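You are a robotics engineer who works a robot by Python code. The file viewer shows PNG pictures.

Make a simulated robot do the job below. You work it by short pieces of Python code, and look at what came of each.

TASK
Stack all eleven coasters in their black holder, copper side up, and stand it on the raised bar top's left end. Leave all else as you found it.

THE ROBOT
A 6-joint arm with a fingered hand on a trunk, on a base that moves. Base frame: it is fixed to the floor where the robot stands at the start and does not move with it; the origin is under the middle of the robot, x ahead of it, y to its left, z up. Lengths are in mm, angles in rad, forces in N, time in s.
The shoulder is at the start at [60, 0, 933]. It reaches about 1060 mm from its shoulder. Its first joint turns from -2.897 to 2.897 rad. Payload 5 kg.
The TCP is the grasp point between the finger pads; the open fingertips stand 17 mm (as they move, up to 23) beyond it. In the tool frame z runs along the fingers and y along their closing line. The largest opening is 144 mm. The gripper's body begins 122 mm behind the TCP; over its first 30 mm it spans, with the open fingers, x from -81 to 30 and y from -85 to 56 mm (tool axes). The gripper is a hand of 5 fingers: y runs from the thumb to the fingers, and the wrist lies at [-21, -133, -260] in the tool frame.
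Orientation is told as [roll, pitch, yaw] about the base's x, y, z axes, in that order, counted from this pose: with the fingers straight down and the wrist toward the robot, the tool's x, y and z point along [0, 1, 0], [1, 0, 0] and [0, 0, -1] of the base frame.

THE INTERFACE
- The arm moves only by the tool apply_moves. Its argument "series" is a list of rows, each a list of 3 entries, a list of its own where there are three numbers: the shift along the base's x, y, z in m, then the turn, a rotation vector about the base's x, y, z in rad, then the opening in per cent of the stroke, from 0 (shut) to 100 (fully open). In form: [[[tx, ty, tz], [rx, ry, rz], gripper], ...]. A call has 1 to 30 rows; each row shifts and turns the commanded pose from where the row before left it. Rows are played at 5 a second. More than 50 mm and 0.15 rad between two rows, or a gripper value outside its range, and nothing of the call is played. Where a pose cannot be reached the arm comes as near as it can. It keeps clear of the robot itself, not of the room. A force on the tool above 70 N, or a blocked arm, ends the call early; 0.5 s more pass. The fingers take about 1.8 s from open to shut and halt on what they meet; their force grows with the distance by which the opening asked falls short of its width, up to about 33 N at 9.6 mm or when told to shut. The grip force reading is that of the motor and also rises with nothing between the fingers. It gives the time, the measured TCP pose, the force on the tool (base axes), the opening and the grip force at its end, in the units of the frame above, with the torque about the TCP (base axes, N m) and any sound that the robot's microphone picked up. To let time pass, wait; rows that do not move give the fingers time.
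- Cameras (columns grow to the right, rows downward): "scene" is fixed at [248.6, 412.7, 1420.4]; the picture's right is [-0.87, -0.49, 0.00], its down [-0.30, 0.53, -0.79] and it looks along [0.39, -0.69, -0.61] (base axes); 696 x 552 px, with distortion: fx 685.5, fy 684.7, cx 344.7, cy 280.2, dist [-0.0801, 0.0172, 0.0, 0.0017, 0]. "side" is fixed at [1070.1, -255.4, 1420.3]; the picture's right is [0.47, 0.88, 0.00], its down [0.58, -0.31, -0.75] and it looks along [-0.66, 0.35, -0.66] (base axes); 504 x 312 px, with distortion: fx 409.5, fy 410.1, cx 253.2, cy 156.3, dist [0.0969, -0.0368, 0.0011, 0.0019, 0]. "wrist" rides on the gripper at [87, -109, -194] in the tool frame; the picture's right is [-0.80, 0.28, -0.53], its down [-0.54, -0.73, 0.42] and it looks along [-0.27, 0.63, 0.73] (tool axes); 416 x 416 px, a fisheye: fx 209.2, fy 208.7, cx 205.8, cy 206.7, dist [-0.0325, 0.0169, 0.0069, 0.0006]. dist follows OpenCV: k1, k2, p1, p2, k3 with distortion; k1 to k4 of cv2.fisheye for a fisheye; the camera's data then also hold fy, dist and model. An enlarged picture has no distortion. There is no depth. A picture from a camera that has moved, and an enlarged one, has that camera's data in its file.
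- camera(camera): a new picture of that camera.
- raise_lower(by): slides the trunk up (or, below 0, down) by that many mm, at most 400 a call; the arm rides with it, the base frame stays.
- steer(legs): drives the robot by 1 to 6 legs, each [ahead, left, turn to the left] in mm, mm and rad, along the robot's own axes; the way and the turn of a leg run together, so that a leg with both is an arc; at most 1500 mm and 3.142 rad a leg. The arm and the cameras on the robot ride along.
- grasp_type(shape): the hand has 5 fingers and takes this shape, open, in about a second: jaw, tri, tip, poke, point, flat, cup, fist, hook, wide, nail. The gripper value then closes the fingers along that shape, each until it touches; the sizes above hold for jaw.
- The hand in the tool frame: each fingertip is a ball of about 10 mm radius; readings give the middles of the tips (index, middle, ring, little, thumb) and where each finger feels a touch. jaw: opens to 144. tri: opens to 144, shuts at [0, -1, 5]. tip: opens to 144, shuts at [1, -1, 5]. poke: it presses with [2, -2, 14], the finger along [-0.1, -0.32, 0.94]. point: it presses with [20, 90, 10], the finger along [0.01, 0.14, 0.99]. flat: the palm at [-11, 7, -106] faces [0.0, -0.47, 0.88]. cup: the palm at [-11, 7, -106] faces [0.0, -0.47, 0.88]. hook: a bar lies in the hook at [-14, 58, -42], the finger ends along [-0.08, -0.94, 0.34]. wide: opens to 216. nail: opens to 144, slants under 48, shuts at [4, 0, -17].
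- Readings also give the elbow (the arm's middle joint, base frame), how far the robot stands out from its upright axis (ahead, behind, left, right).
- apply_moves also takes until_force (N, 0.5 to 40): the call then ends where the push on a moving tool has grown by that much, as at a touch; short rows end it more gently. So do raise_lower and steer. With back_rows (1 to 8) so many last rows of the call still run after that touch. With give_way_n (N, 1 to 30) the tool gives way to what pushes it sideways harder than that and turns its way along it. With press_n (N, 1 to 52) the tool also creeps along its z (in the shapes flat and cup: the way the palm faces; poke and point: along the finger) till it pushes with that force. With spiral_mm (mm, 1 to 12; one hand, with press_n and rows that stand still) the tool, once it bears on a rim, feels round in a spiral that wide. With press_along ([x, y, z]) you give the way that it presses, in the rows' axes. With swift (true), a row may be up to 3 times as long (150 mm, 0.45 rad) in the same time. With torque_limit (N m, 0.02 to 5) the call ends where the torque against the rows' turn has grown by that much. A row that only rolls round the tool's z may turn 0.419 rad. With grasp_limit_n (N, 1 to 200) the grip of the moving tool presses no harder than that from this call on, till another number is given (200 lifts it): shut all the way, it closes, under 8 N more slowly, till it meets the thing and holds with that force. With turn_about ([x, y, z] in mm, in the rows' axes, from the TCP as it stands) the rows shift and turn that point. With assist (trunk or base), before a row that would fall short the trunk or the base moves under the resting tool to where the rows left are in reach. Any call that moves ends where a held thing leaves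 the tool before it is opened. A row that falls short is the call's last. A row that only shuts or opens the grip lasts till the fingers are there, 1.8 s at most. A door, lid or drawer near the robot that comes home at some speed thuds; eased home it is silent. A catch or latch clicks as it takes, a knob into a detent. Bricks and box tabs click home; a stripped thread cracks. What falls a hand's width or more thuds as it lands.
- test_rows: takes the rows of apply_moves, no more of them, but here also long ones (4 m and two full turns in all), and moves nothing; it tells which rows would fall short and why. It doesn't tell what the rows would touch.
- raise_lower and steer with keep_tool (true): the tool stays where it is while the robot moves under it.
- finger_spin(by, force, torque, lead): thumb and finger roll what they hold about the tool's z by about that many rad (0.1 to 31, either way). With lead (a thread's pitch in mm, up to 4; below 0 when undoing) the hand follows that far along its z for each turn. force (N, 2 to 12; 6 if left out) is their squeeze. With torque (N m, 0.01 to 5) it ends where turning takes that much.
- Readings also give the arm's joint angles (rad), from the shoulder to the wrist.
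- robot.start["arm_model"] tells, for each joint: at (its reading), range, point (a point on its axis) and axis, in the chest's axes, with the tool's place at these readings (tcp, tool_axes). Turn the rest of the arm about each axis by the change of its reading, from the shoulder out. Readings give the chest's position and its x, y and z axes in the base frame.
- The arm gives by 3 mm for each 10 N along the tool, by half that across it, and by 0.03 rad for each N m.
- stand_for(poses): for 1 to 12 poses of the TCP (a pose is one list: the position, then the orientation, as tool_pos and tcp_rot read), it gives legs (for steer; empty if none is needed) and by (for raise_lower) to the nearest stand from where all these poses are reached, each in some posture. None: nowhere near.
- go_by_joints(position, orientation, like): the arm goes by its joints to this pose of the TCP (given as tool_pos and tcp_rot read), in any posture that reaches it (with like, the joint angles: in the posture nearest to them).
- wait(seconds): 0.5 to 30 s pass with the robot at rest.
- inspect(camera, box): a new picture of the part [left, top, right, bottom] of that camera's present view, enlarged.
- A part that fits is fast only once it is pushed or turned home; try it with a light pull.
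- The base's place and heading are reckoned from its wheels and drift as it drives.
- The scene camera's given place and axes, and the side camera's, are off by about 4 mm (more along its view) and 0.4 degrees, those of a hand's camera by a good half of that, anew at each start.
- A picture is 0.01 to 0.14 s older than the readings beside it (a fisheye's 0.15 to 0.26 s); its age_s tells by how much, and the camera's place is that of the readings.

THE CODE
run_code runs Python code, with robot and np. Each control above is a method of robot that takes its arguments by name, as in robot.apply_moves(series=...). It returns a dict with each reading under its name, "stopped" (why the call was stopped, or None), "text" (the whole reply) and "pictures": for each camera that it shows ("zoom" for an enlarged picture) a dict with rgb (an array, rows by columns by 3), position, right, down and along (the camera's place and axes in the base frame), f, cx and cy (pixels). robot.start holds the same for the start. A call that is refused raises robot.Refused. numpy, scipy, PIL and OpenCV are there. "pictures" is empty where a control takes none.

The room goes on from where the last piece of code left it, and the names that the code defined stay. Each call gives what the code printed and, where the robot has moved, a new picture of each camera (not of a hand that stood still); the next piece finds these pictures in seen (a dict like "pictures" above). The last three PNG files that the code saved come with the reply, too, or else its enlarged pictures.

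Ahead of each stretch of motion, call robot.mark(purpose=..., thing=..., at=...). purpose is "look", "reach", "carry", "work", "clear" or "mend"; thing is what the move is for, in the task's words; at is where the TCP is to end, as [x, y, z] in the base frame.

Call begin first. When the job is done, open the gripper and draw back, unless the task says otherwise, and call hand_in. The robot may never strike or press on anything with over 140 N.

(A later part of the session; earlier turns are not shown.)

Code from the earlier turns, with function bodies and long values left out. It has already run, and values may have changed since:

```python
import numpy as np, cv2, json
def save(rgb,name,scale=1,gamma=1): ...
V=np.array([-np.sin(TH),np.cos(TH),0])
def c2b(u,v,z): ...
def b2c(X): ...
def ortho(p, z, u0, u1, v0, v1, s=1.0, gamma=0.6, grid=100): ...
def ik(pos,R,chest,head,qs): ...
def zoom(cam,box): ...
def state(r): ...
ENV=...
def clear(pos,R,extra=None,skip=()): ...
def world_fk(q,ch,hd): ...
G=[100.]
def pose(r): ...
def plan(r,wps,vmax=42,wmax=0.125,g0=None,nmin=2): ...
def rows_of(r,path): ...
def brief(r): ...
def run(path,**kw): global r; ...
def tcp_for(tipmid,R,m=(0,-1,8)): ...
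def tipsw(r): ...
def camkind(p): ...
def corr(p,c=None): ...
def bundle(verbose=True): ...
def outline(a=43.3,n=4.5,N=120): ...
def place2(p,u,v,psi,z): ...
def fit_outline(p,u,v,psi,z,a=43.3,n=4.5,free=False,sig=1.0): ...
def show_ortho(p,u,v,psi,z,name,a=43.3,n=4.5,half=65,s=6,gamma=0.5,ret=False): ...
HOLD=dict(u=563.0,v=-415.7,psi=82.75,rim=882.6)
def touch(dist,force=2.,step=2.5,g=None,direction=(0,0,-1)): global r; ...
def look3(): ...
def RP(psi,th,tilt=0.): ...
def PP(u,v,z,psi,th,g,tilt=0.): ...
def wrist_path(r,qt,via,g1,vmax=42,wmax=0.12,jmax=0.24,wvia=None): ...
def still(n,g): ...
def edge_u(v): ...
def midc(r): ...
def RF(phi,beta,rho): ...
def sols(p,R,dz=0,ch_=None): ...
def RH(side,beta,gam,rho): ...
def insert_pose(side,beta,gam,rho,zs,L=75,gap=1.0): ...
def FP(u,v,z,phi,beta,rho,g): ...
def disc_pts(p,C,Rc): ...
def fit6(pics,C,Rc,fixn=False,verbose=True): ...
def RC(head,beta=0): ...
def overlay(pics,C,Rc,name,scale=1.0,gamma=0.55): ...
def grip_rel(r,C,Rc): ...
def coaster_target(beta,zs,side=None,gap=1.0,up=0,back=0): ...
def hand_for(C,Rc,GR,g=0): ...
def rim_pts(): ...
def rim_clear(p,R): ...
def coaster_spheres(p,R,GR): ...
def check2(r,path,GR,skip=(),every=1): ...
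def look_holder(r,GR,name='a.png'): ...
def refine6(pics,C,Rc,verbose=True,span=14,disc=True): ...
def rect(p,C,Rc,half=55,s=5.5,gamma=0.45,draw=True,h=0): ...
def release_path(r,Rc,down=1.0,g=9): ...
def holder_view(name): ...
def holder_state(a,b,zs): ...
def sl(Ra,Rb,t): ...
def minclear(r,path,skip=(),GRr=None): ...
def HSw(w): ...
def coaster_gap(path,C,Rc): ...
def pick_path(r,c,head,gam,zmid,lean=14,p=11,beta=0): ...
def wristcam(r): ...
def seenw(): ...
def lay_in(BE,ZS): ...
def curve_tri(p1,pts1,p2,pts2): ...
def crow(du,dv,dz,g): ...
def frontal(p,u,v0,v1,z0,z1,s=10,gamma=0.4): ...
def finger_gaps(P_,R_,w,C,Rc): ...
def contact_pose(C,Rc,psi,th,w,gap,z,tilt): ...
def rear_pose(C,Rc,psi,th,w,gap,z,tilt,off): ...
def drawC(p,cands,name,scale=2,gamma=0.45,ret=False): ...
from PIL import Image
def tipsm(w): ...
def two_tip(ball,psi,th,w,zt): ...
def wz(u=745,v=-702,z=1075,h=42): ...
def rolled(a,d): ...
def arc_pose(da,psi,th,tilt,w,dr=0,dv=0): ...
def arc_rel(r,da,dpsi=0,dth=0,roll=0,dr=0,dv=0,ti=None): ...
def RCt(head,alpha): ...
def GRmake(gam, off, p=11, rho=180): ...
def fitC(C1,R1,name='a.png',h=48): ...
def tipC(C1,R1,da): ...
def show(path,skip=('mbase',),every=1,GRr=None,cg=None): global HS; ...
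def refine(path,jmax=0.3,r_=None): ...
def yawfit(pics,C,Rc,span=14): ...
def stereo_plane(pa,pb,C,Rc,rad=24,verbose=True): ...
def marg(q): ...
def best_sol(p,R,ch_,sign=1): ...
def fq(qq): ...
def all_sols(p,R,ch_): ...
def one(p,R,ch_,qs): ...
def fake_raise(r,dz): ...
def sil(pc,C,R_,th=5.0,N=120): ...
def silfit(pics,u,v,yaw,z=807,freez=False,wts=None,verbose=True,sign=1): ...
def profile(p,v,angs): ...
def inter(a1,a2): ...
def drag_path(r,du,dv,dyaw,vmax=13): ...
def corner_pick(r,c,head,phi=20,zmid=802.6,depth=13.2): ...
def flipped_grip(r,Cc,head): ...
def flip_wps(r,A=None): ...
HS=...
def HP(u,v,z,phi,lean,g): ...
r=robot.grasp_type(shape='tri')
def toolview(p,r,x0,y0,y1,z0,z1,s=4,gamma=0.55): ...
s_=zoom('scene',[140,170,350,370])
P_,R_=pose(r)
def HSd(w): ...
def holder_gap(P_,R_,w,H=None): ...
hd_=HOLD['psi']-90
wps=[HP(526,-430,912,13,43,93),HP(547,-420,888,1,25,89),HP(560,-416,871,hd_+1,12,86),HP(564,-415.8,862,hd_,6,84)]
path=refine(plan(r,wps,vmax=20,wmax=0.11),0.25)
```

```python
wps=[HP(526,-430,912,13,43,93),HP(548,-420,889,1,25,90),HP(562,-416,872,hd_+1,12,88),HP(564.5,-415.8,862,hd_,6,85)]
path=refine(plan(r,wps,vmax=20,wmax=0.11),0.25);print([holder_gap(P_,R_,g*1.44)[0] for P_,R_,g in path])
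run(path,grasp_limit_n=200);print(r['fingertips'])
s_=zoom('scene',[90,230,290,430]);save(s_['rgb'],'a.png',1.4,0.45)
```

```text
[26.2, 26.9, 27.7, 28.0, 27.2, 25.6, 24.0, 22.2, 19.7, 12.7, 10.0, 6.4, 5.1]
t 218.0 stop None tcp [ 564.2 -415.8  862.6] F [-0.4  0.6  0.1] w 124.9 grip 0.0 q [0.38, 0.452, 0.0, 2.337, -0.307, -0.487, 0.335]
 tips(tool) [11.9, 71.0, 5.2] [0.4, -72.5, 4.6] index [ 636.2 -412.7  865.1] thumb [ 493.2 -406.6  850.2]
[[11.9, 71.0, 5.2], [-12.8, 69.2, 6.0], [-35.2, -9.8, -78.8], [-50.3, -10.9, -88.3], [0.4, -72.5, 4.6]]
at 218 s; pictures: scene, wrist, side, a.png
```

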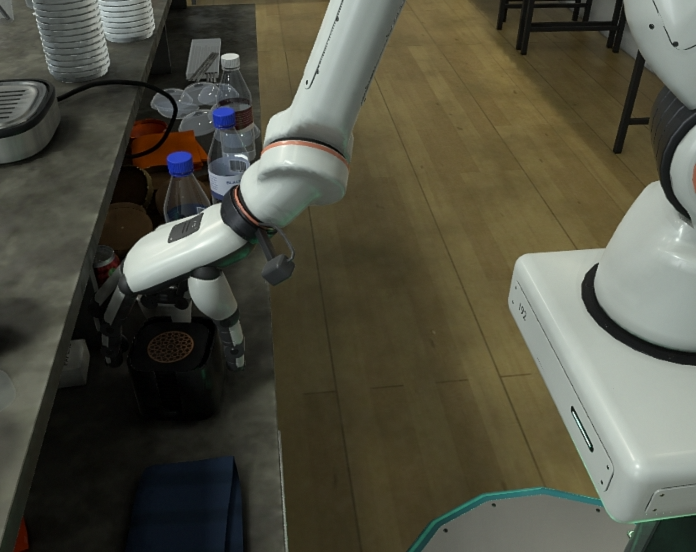

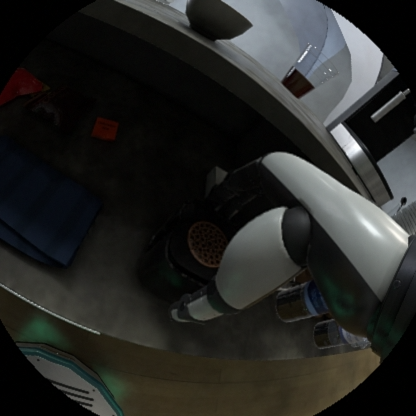

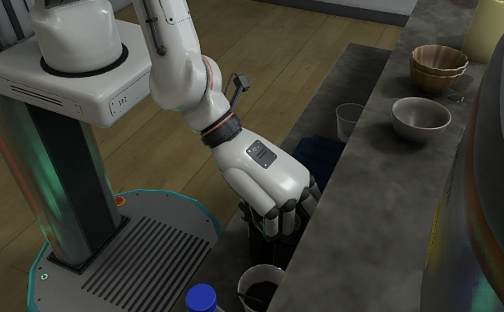

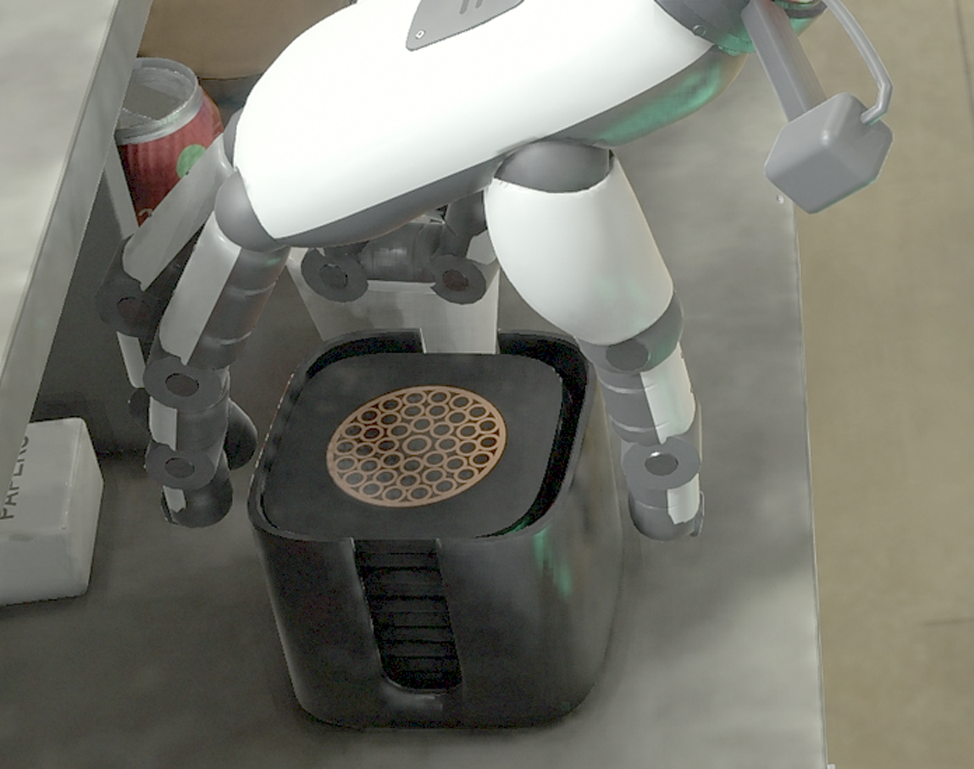

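```python
r=robot.apply_moves(series=still(2,0),grasp_limit_n=26);G[0]=0;brief(r);print(r['fingertips'])
s_=zoom('scene',[90,230,290,430]);save(s_['rgb'],'a.png',1.4,0.45)
P_,R_=pose(r);print([None if t is None else b2c(P_+R_@np.array(t)).round(1) for t in r.get('touch',[])])
```

```text
t 220.1 stop None tcp [ 564.1 -415.7  862.3] F [-0.6  0.7 -0.6] w 92.8 grip 26.2 q [0.38, 0.452, 0.0, 2.337, -0.304, -0.489, 0.333]
 tips(tool) [11.9, 56.2, 6.0] [0.6, -57.5, 3.4] index [ 621.6 -410.8  862.4] thumb [ 507.8 -408.1  852.7]
 > mean force: [-0.06, -0.05, -0.14]
 > touch: [[12.1, 48.6, 5.1], [-11.5, 47.6, 4.2], -, -, [-0.5, -48.3, 5.2]]
[[11.9, 56.2, 6.0], [-13.3, 56.1, 4.9], [-34.7, -9.1, -81.2], [-50.6, -11.4, -90.6], [0.6, -57.5, 3.4]]
[array([ 614.1, -409.7,  862.5]), array([ 610.1, -433. ,  863.2]), None, None, array([ 516.9, -410.4,  851.9])]
at 220 s; pictures: scene, wrist, side, a.png
```

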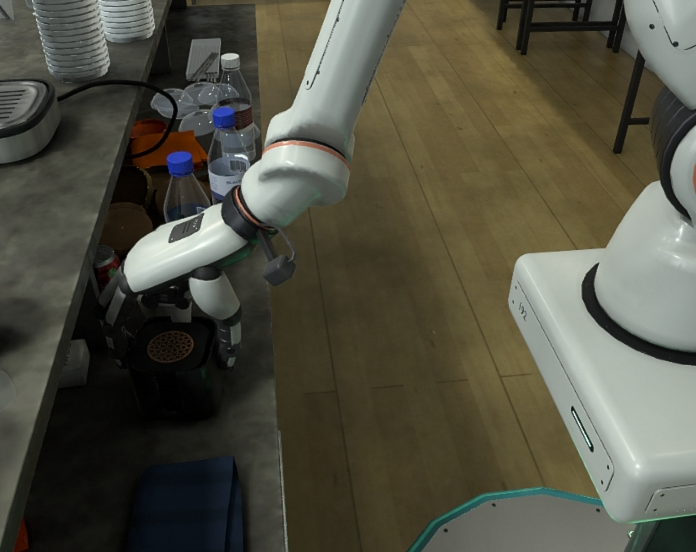

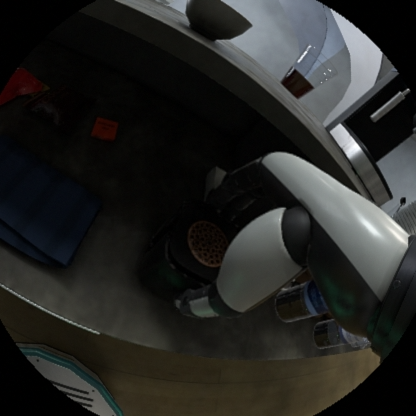

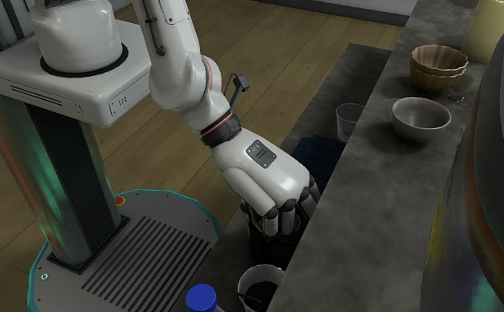

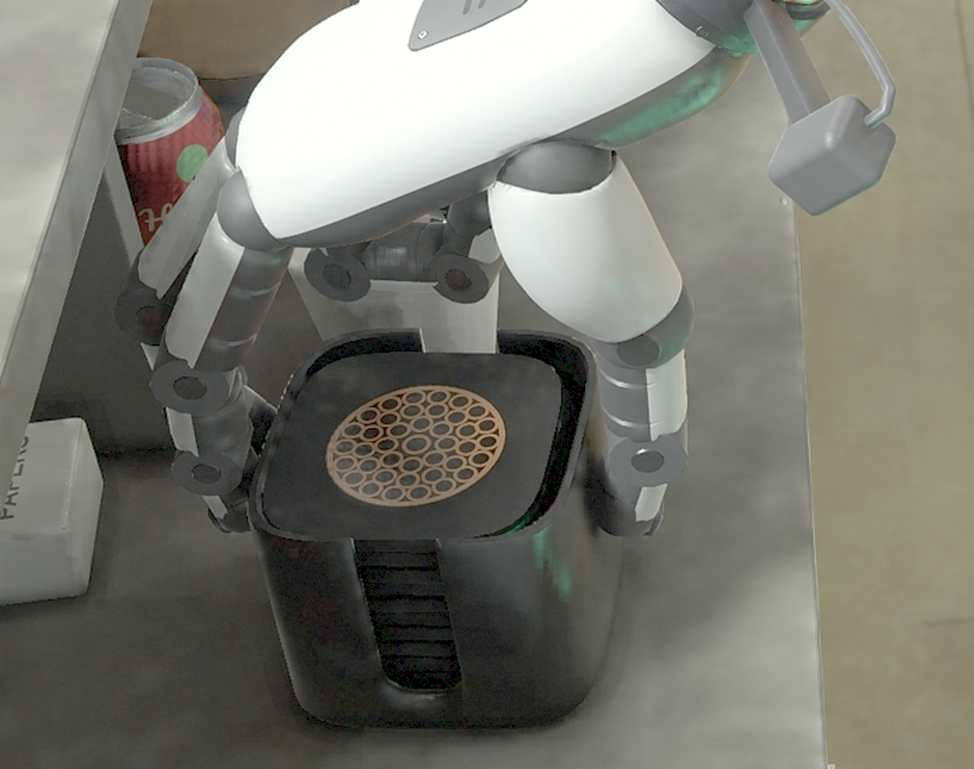

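```python
P0,R0h=pose(r);Rh=RC(HOLD['psi']-90);Hc=c2b(564,-416,801)
HG=(R0h.T@(Hc-P0),R0h.T@Rh)
def holder_spheres(P_,R_):
    pts=[[x,y,z] for x in(-34,0,34) for y in(-34,0,34) for z in(14,41,68)]
    return np.c_[P_+R_@HG[0]+np.array(pts,float)@(R_@HG[1]).T,np.full(len(pts),14.5)]
def HH(u,v,zb,yaw,g=0):
    Rh_=RC(yaw);R_=Rh_@HG[1].T;return (c2b(u,v,zb)-R_@HG[0],R_,g)
def showH(path,skip=('holder',),r_=None):
    global HS
    ch,hd,q=state(r if r_ is None else r_);qp=q.copy();HS=HSd(96)
    for i,(P_,R_,g) in enumerate(path):
        q,e=ik(P_,R_,ch,hd,q);_,_,arm=world_fk(q,ch,hd);dq=np.abs(q-qp).max();qp=q.copy()
        print(i,b2c(P_).round(0),q[[0,1,3,4,5,6]].round(2),'dq',round(dq,2),'e',round(e,1),clear(P_,R_,np.vstack([arm,holder_spheres(P_,R_)]),skip))
first=HH(560,-414,819,hd_)
wps=[first,HH(545,-375,843,-9),HH(538,-285,862,-14),HH(531,-190,893,-16),HH(524,-110,945,-14),HH(526,-45,1005,-9),HH(535,5,1055,-5)]
path=refine(plan(r,wps,vmax=30,wmax=0.08),0.28);showH(path)
print(robot.test_rows(series=rows_of(r,path)[:30])['text'][:200])
```

```text
0 [ 561. -414.  878.] [ 0.38  0.4   2.36 -0.35 -0.45  0.36] dq 0.05 e 0.0 [('bar', (12, 36)), ('counter', (15, 79)), ('doors', (26, 79))]
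1 [ 551. -395.  896.] [ 0.33  0.32  2.41 -0.28 -0.41  0.32] dq 0.08 e 0.0 [('bar', (13, 35)), ('counter', (33, 97)), ('doors', (44, 97))]
2 [ 544. -369.  906.] [ 0.25  0.26  2.46 -0.09 -0.39  0.21] dq 0.19 e 0.0 [('bar', (13, 34)), ('towel', (34, 85)), ('counter', (43, 79))]
3 [ 542. -341.  913.] [ 0.15  0.23  2.49  0.18 -0.38  0.05] dq 0.26 e 0.0 [('bar', (14, 9)), ('towel', (26, 85)), ('counter', (50, 79))]
4 [ 541. -326.  915.] [ 0.1   0.21  2.49  0.32 -0.37 -0.04] dq 0.15 e 0.0 [('bar', (13, 9)), ('towel', (28, 85)), ('counter', (52, 79))]
5 [ 540. -312.  918.] [ 0.05  0.2   2.5   0.47 -0.38 -0.13] dq 0.15 e 0.0 [('bar', (13, 9)), ('towel', (31, 103)), ('counter', (55, 97))]
6 [ 538. -283.  924.] [-0.05  0.18  2.5   0.74 -0.39 -0.3 ] dq 0.27 e 0.0 [('bar', (13, 9)), ('towel', (37, 82)), ('counter', (61, 79))]
7 [ 536. -255.  931.] [-0.15  0.16  2.5   1.   -0.41 -0.45] dq 0.25 e 0.0 [('bar', (14, 9)), ('towel', (44, 82)), ('bowl', (63, 9))]
8 [ 534. -227.  940.] [-0.24  0.14  2.49  1.23 -0.44 -0.59] dq 0.23 e 0.0 [('bar', (17, 9)), ('towel', (53, 82)), ('bowl', (66, 9))]
9 [ 532. -200.  950.] [-0.32  0.12  2.47  1.44 -0.48 -0.71] dq 0.21 e 0.0 [('bar', (19, 9)), ('towel', (63, 82)), ('bowl', (75, 9))]
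10 [ 530. -174.  962.] [-0.4   0.1   2.45  1.62 -0.51 -0.81] dq 0.18 e 0.0 [('bar', (22, 9)), ('ccup', (59, 94)), ('towel', (75, 82))]
11 [ 527. -149.  977.] [-0.46  0.08  2.42  1.77 -0.55 -0.92] dq 0.16 e 0.0 [('bar', (27, 44)), ('ccup', (53, 103)), ('bowl2', (79, 9))]
12 [ 525. -125.  994.] [-0.52  0.06  2.39  1.91 -0.59 -1.01] dq 0.14 e 0.0 [('bar', (31, 45)), ('ccup', (59, 103)), ('bowl2', (71, 9))]
13 [ 524. -102. 1012.] [-0.57  0.04  2.35  2.03 -0.63 -1.1 ] dq 0.12 e 0.0 [('bar', (35, 10)), ('bowl2', (66, 9)), ('ccup', (75, 103))]
14 [ 525.  -80. 1032.] [-0.61  0.02  2.31  2.14 -0.67 -1.19] dq 0.1 e 0.0 [('bar', (39, 0)), ('bowl2', (63, 9)), ('ccup', (95, 103))]
15 [ 525.  -59. 1052.] [-0.64  0.01  2.26  2.22 -0.7  -1.28] dq 0.09 e 0.0 [('bar', (47, 0)), ('bowl2', (65, 9)), ('ccup', (115, 100))]
16 [ 527.  -39. 1072.] [-0.67  0.    2.21  2.31 -0.73 -1.36] dq 0.08 e 0.0 [('bar', (50, 103)), ('bowl2', (73, 43)), ('ccup', (135, 103))]
17 [ 530.  -18. 1093.] [-0.7   0.01  2.15  2.38 -0.76 -1.43] dq 0.07 e 0.0 [('bar', (52, 103)), ('bowl2', (84, 45)), ('candle', (145, 9))]
18 [ 533.   -2. 1109.] [-0.72  0.01  2.1   2.43 -0.79 -1.49] dq 0.06 e 0.0 [('bar', (57, 103)), ('bowl2', (93, 10)), ('candle', (136, 9))]
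19 [ 535.    5. 1116.] [-0.72  0.02  2.07  2.46 -0.8  -1.51] dq 0.02 e 0.0 [('bar', (61, 103)), ('bowl2', (98, 10)), ('candle', (132, 9))]
every row is in reach
fingertips at the last pose, as now bent (base frame): [[472.0, 359.0, 1117.0], [484.0, 338.0, 1118.0], [432.0, 280.0, 1197.0], [439.0, 265.0, 1206.0], [382.0, 290.0, 1106.0]]
at 220 s; pictures: scene, wrist, side
```

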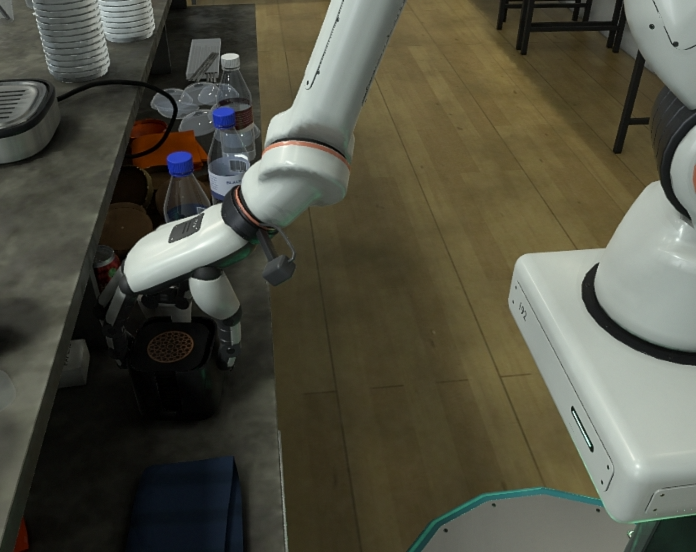

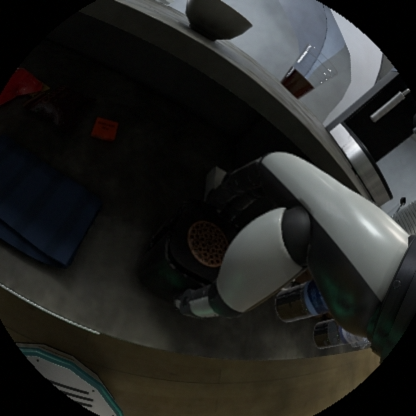

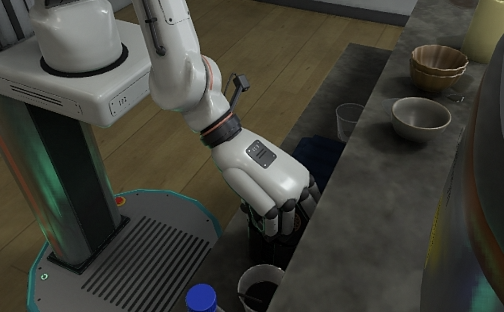

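```python
robot.mark(purpose='carry',thing='black holder with the coasters',at=c2b(775,350,1081).tolist())
first=HH(559,-414,818,hd_)
path=plan(r,[first],vmax=9)
run(path+[path[-1]]*2);print(r['fingertips'])
P_,R_=pose(r);print([None if t is None else np.round(t,1) for t in r.get('touch',[])])
s_=zoom('scene',[90,230,290,430]);save(s_['rgb'],'a.png',1.4,0.45)
```

```text
t 222.2 stop None tcp [ 558.6 -413.8  878.9] F [ 1.2  0.4 -5.7] w 90.0 grip 25.8 q [0.384, 0.394, 0.0, 2.363, -0.361, -0.459, 0.38]
 tips(tool) [12.6, 55.7, 6.2] [0.6, -57.5, 3.4] index [ 615.7 -408.2  878.9] thumb [ 502.3 -406.   869.3]
 > mean force: [-0.25, 0.04, -5.74]
 > touch: [[12.6, 48.5, 4.3], [-12.4, 48.0, 3.7], -, -, [-0.2, -49.1, 5.0]]
[[12.6, 55.7, 6.2], [-11.8, 56.0, 4.6], [-36.9, -7.1, -93.0], [-52.7, -7.5, -99.4], [0.6, -57.5, 3.4]]
[array([12.6, 48.5,  4.3]), array([-12.4,  48. ,   3.7]), None, None, array([ -0.2, -49.1,   5. ])]
at 222 s; pictures: scene, wrist, side, a.png
```

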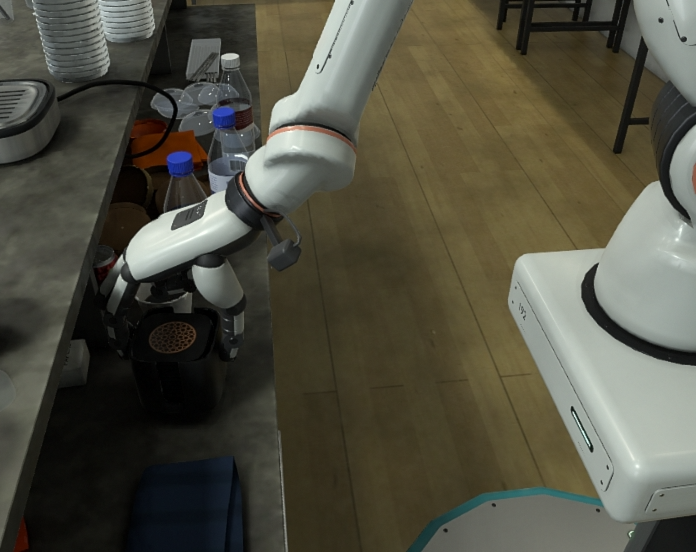

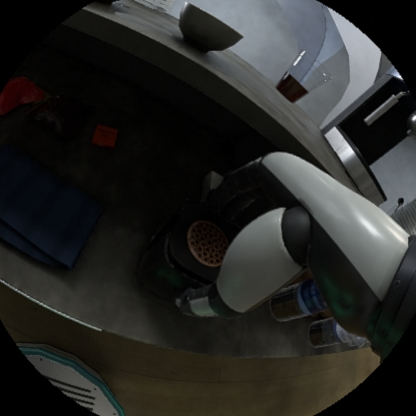

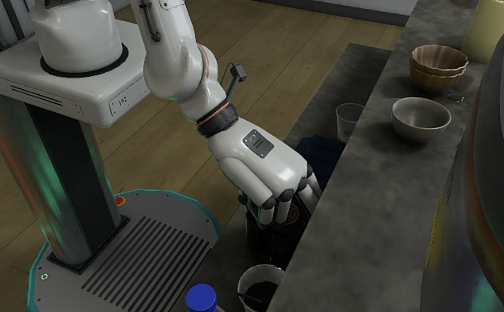

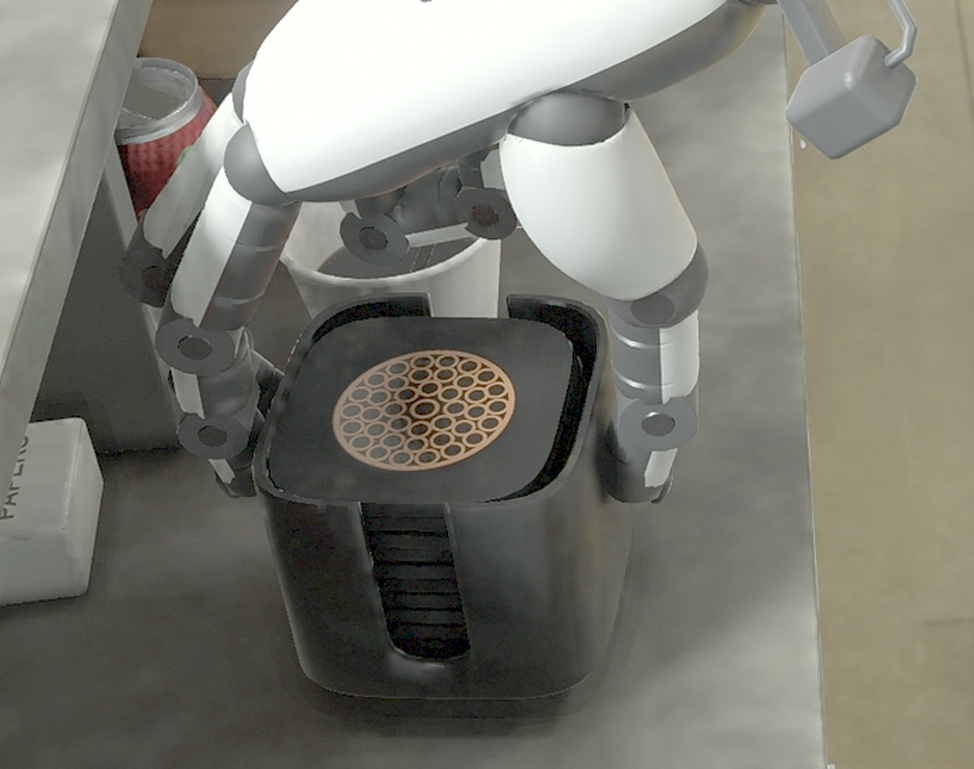

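```python
P_,R_=pose(r);TC=(R0h.T@(c2b(567.1,-412.8,879.8)-P0),R0h.T@RC(-6.8))
def top_check():
    P_,R_=pose(r);C_=P_+R_@TC[0];w=wz(*b2c(C_),45);C2,R2=fit6([w],C_,R_@TC[1]);print('shift in the hand',b2c(C2-C_).round(1));return w
s2=zoom('scene',[125,290,225,390]);C2,R2=fit6([s2],P_+R_@TC[0],R_@TC[1]);print('expected',b2c(P_+R_@TC[0]).round(1))
w_=top_check()
wps=[HH(541,-378,841,-9),HH(533,-285,860,-14),HH(527,-190,891,-16),HH(522,-110,945,-14),HH(526,-45,1005,-9),HH(535,5,1055,-5)]
path=refine(plan(r,wps,vmax=27,wmax=0.08),0.25)
tr=robot.test_rows(series=rows_of(r,path)[:30])['text'];print(len(path),tr[:100])
if tr.startswith('every row') and abs(C2[2]-(P_+R_@TC[0])[2])<6:
    run(path);w_=top_check();save(w_['rgb'],'a.png',2,0.45)
```

```text
fit [ 562.2 -410.6  895.9] heading -9.9 nose down -0.1 left up -0.3 n 90 med res 0.01
expected [ 561.6 -411.   896.4]
fit [ 563.5 -409.6  895.6] heading -14.4 nose down -1.0 left up -0.0 n 90 med res 0.09
shift in the hand [ 1.9  1.4 -0.8]
22 every row is in reach
fingertips at the last pose, as now bent (base frame): [[471.0, 360.0, 1117.0]
t 227.7 stop None tcp [ 536.3    3.7 1116.1] F [-0.2 -0.1 -5.9] w 89.6 grip 26.0 q [-0.716, 0.012, 0.0, 2.073, 2.47, -0.799, -1.534]
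 tips(tool) [12.6, 55.7, 6.2] [1.2, -57.5, 3.6] index [ 593.1   11.9 1115.7] thumb [ 479.7    9.3 1106.6]
 > touch: [[13.9, 48.1, 5.2], [-11.8, 48.5, 4.1], -, -, [1.3, -49.3, 6.1]]
fit [ 541.3    8.5 1132.4] heading -9.0 nose down -0.6 left up 0.8 n 73 med res 0.09
shift in the hand [ 2.   1.8 -1.2]
at 228 s; pictures: scene, wrist, side, a.png
```

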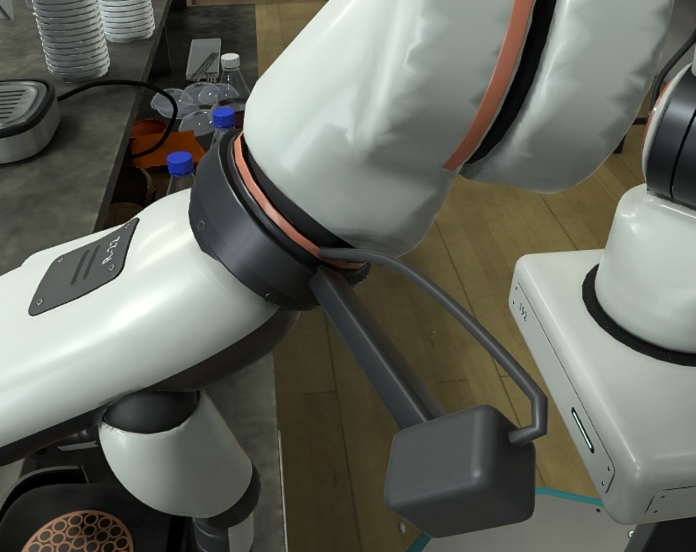

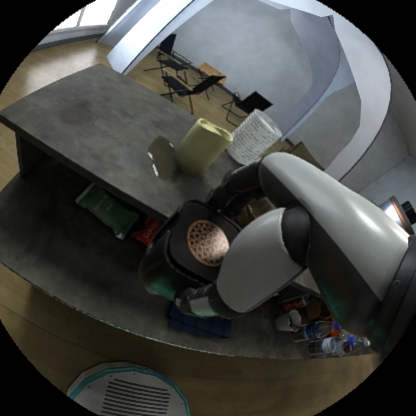

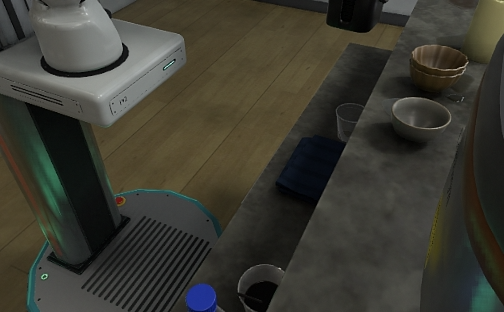

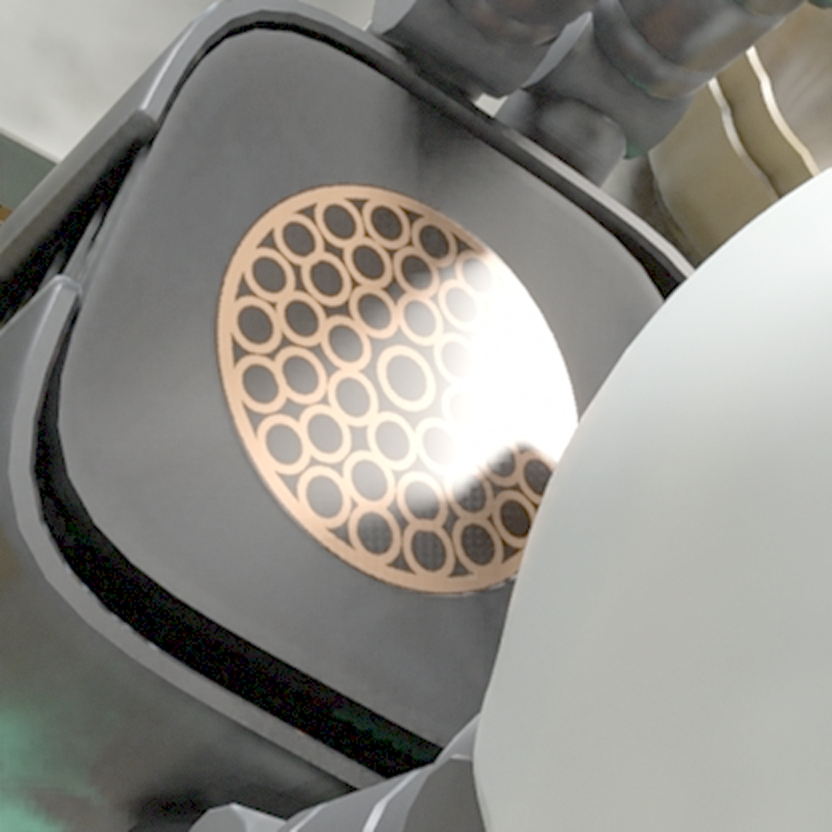

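```python
w=robot.camera(camera='wrist')['pictures']['wrist']
save(w['rgb'],'w.png',2,0.7)
save(ortho(corr(w),1020,500,1100,-350,600,1.0),'o.png')
s=robot.camera(camera='side')['pictures']['side']
save(s['rgb'],'s.png',2,0.8)
```

```text
at 228 s; pictures: w.png, o.png, s.png
```

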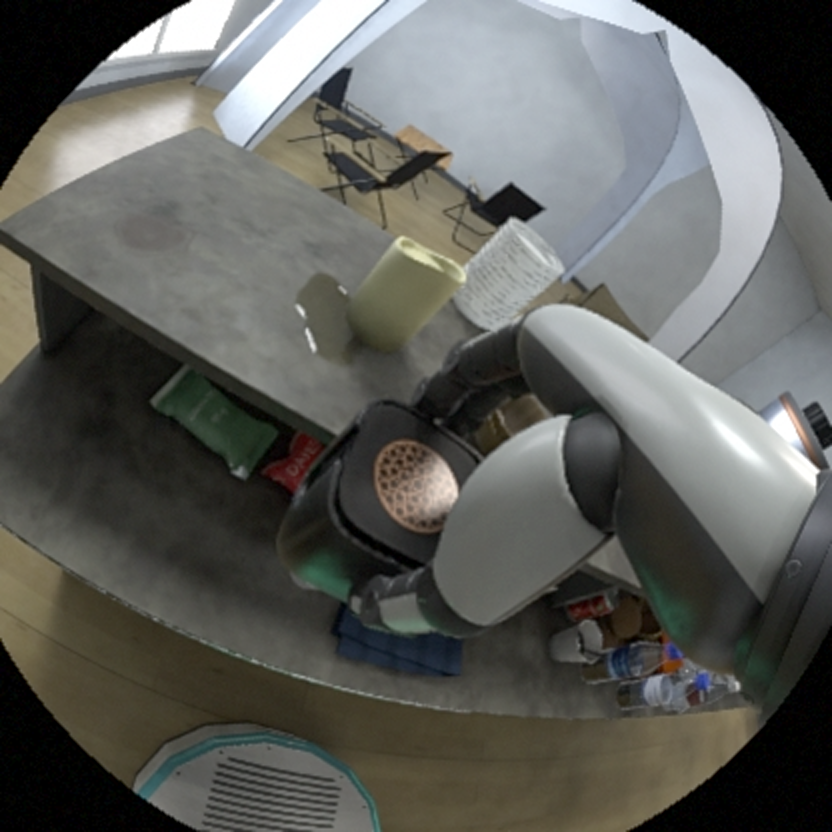

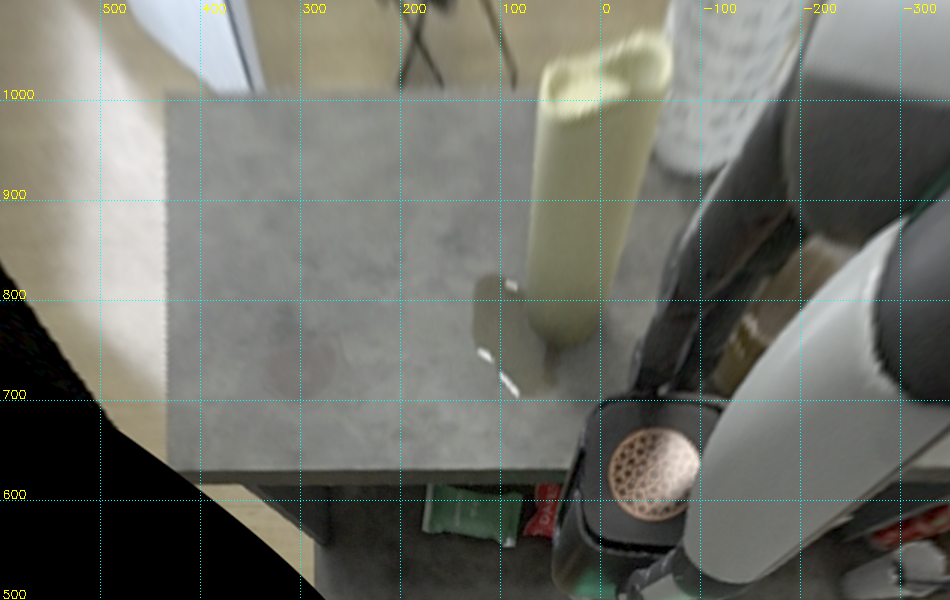

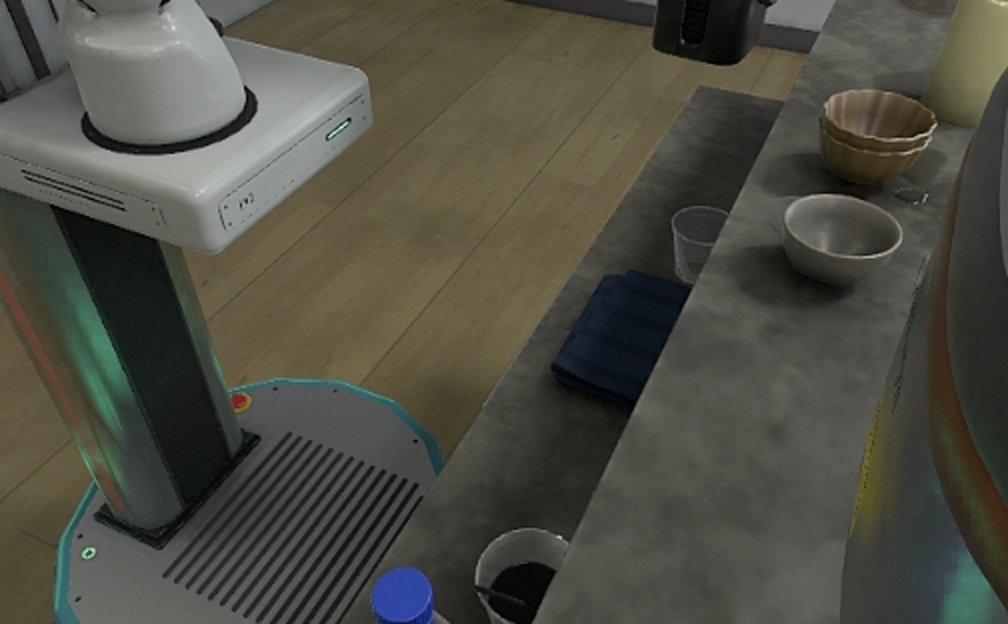

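```python
z1=wz(790,330,1020,55)
save(z1['rgb'],'z.png',1,0.8)
ch,hd,q=state(r);print(b2c(ch),hd,q)
for dv in (200,240,280):
  ch2=ch+V*dv
  for tgt in [(760,345),(790,345),(820,345)]:
    for yaw in (0,):
        P_,R_,_=HH(tgt[0],tgt[1],1020,yaw)
        q2,e=ik(P_,R_,ch2,hd,q);print(dv,tgt,yaw,b2c(P_).round(0),q2.round(2),round(e,1))
```

```text
[  -0.24 -283.6  1178.1 ] 0.6377214043418741 [-0.72  0.01  0.    2.07  2.47 -0.8  -1.53]
200 (760, 345) 0 [ 760.  345. 1081.] [-0.64  0.76  0.    1.11  2.72 -0.86 -1.91] 0.0
200 (790, 345) 0 [ 790.  345. 1081.] [-0.61  0.85  0.    0.95  2.78 -0.91 -1.98] 0.0
200 (820, 345) 0 [ 820.  345. 1081.] [-0.59  0.96  0.    0.76  2.86 -0.97 -2.05] 0.0
240 (760, 345) 0 [ 760.  345. 1081.] [-0.59  0.68  0.    1.24  2.69 -0.78 -1.94] 0.0
240 (790, 345) 0 [ 790.  345. 1081.] [-0.56  0.76  0.    1.1   2.75 -0.82 -2.01] 0.0
240 (820, 345) 0 [ 820.  345. 1081.] [-0.54  0.86  0.    0.93  2.82 -0.87 -2.08] 0.0
280 (760, 345) 0 [ 760.  345. 1081.] [-0.54  0.62  0.    1.34  2.67 -0.71 -1.98] 0.0
280 (790, 345) 0 [ 790.  345. 1081.] [-0.51  0.7   0.    1.21  2.73 -0.74 -2.05] 0.0
280 (820, 345) 0 [ 820.  345. 1081.] [-0.49  0.78  0.    1.07  2.8  -0.78 -2.12] 0.0
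at 228 s; pictures: z.png
```

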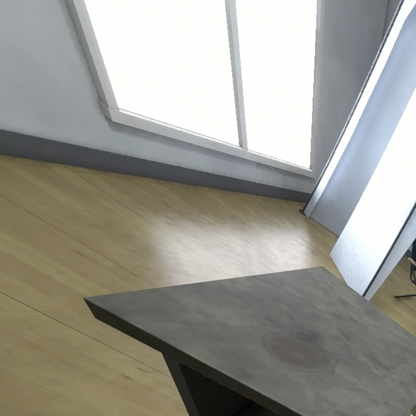

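```python
Pt,Rt,_=HH(770,345,1020,0)
robot.mark(purpose='carry',thing='black holder with the coasters',at=[float(x) for x in Pt.round(0)])
r=robot.steer(legs=[[0,240,0]]);brief(r);print(r['text'][:900])
ch,hd,q=state(r);print(b2c(ch),hd)
w=robot.camera(camera='wrist')['pictures']['wrist']
save(ortho(corr(w),1020,500,1100,-50,600,1.4,grid=50),'o.png')
t=top_check()
```

```text
t 229.5 stop None tcp [ 537.5  241.5 1117.3] F [-0.4 -0.3 -6.6] w 89.6 grip 25.7 q [-0.714, 0.01, 0.0, 2.075, 2.468, -0.799, -1.534]
 tips(tool) [12.6, 55.7, 6.2] [1.2, -57.5, 3.6] index [ 594.4  249.2 1116.8] thumb [ 481.   247.6 1107.8]
 > touch: [[12.6, 47.5, 4.6], [-11.8, 48.1, 3.4], -, -, [0.8, -48.0, 5.5]]
clock: 229.5
tool_pos: [291.1, 512.3, 1117.3]
tcp_rot: [-0.001, -0.103, 0.545]
contact_force: [-0.1, -0.5, -6.6]
ft_torque: [0.01, 0.05, 0.03]
width: 89.6
finger_force: 25.7
shape: tri
fingertips: [[12.6, 55.7, 6.2], [-11.8, 56.0, 4.6], [-36.0, -7.0, -91.8], [-52.7, -7.5, -99.4], [1.2, -57.5, 3.6]]
touch: [[12.6, 47.5, 4.6], [-11.8, 48.1, 3.4], -, -, [0.8, -48.0, 5.5]]
joint angles: [-0.714, 0.01, 0.0, 2.075, 2.468, -0.799, -1.534]
elbow: [82.7, 41.7, 1529.4]
trunk travel left (down, up): [-587.0, 3.0]
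robot x, y, heading: [22.6, -36.2, 0.632]
stands out: [632.0, 319.0, 400.0, 319.0]
chest position: [23.6, -32.7, 1177.1]
chest axes: [[0.8054, 0.5927, -0.0008], [-0.5927, 0.8054, -0.0006], [0.0002, 0.001, 1.0]]
[  -0.27  -40.33 1177.1 ] 0.6344208135309402
fit [ 540.6  247.6 1134.3] heading -5.2 nose down -0.4 left up -0.8 n 82 med res 0.02
shift in the hand [ 0.2  3.1 -0.5]
at 230 s; pictures: scene, wrist, side, o.png
```

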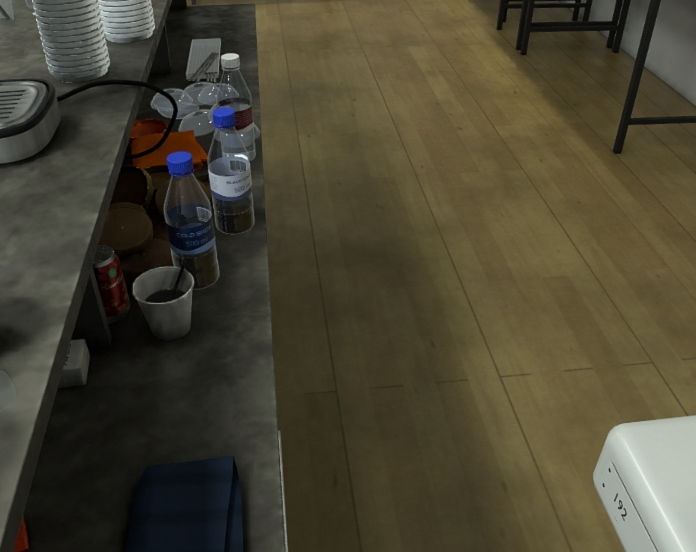

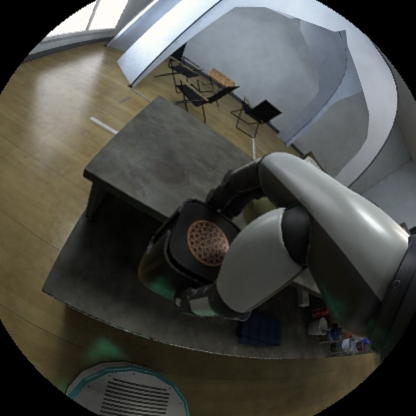

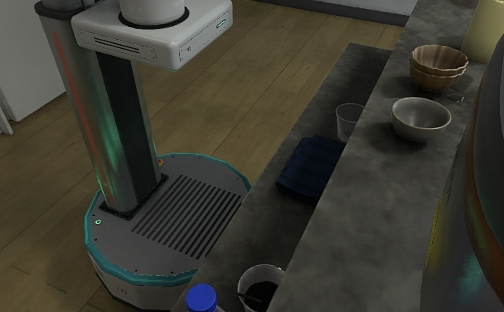

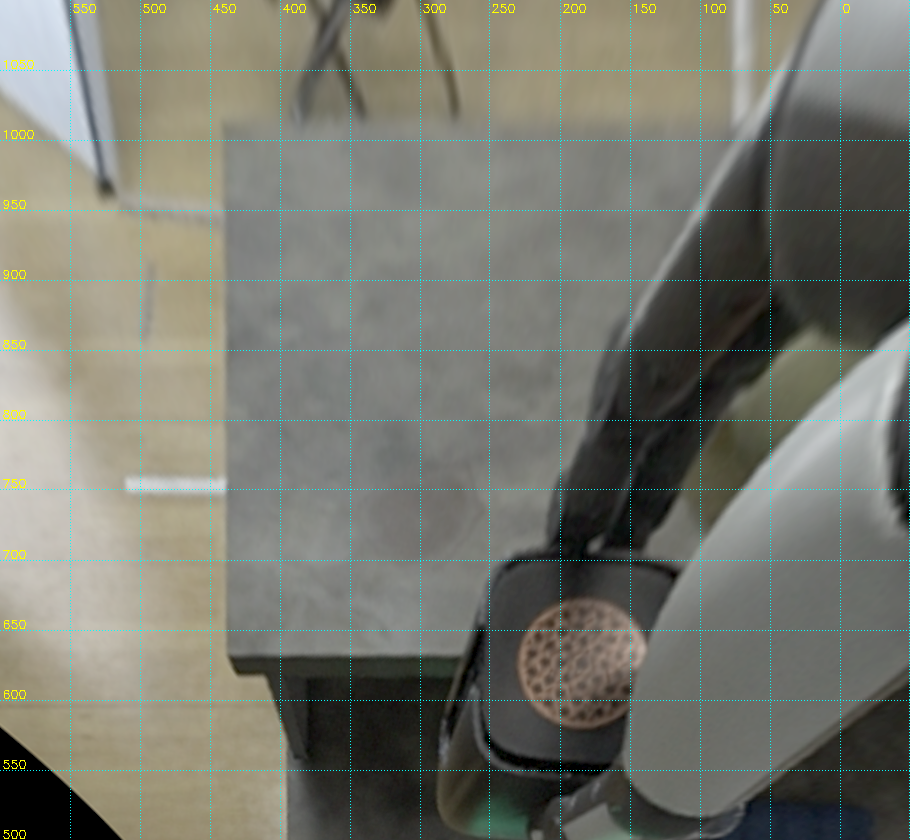

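```python
wps=[HH(660,300,1056,-2.5),HH(760,342,1048,0),HH(772,345,1030,0)]
path=refine(plan(r,wps,vmax=32,wmax=0.09))
showH(path)
print(robot.test_rows(series=rows_of(r,path)[:30])['text'])
```

```text
0 [ 553.  249. 1117.] [-0.7   0.05  2.03  2.47 -0.79 -1.56] dq 0.05 e 0.0 [('bar', (49, 103)), ('candle', (202, 9)), ('counter', (254, 103))]
1 [ 580.  263. 1117.] [-0.68  0.13  1.94  2.49 -0.78 -1.6 ] dq 0.09 e 0.0 [('bar', (37, 103)), ('candle', (192, 42)), ('counter', (254, 103))]
2 [ 608.  276. 1117.] [-0.66  0.2   1.85  2.51 -0.77 -1.65] dq 0.09 e 0.0 [('bar', (35, 103)), ('candle', (182, 15)), ('counter', (254, 103))]
3 [ 636.  289. 1117.] [-0.65  0.28  1.75  2.54 -0.77 -1.71] dq 0.1 e 0.0 [('bar', (35, 103)), ('candle', (174, 15)), ('counter', (254, 103))]
4 [ 664.  302. 1117.] [-0.63  0.36  1.64  2.58 -0.77 -1.77] dq 0.11 e 0.0 [('bar', (35, 82)), ('candle', (170, 15)), ('counter', (254, 79))]
5 [ 692.  315. 1117.] [-0.62  0.44  1.53  2.62 -0.78 -1.83] dq 0.11 e 0.0 [('bar', (35, 85)), ('candle', (171, 15)), ('counter', (254, 85))]
6 [ 720.  327. 1115.] [-0.6   0.52  1.41  2.67 -0.79 -1.9 ] dq 0.12 e 0.0 [('bar', (33, 85)), ('candle', (175, 15)), ('counter', (252, 85))]
7 [ 748.  338. 1112.] [-0.59  0.61  1.28  2.72 -0.81 -1.96] dq 0.13 e 0.0 [('bar', (30, 85)), ('candle', (182, 15)), ('counter', (249, 85))]
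8 [ 767.  344. 1101.] [-0.58  0.68  1.19  2.74 -0.82 -1.99] dq 0.08 e 0.0 [('bar', (19, 79)), ('candle', (187, 15)), ('counter', (238, 79))]
9 [ 772.  345. 1091.] [-0.58  0.7   1.18  2.73 -0.81 -1.98] dq 0.02 e 0.0 [('bar', (10, 79)), ('candle', (188, 58)), ('counter', (228, 79))]
every row is in reach
fingertips at the last pose, as now bent (base frame): [[454.0, 779.0, 1091.0], [468.0, 759.0, 1092.0], [425.0, 697.0, 1182.0], [434.0, 683.0, 1190.0], [371.0, 703.0, 1081.0]]
at 230 s; pictures: scene, wrist, side
```

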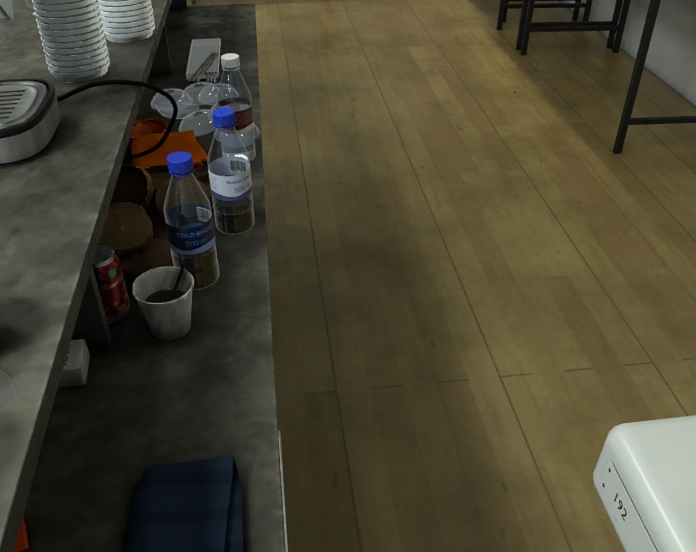

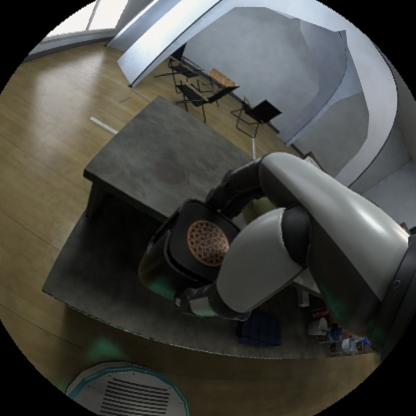

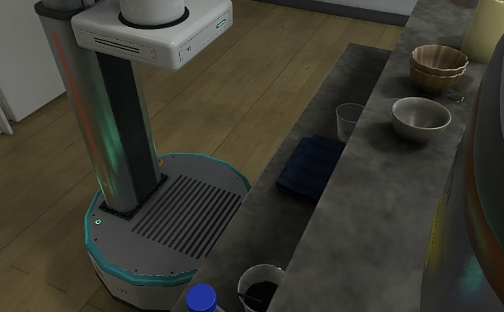

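```python
Pt,Rt,_=HH(772,345,1020,0)
robot.mark(purpose='carry',thing='black holder with the coasters',at=[float(x) for x in Pt.round(0)])
run(path)
w=robot.camera(camera='wrist')['pictures']['wrist']
save(ortho(corr(w),1020,550,1100,50,600,1.4,grid=50),'o.png')
t=top_check();save(t['rgb'],'t.png',1,0.7)
```

```text
t 232.0 stop None tcp [ 771.1  346.7 1091.6] F [ 1.2 -0.2 -4.9] w 89.1 grip 25.7 q [-0.583, 0.698, 0.0, 1.178, 2.733, -0.819, -1.979]
 tips(tool) [12.1, 54.7, 5.8] [1.2, -57.5, 3.6] index [ 826.1  358.8 1091.5] thumb [ 714.3  347.9 1082. ]
 > touch: [[12.0, 47.8, 5.3], [-11.8, 47.9, 4.7], -, -, [1.3, -48.7, 4.5]]
fit [ 775.4  352.  1107. ] heading -2.5 nose down -0.7 left up 0.2 n 90 med res 0.01
shift in the hand [ 1.6  2.  -2.1]
at 232 s; pictures: scene, wrist, side, o.png, t.png
```

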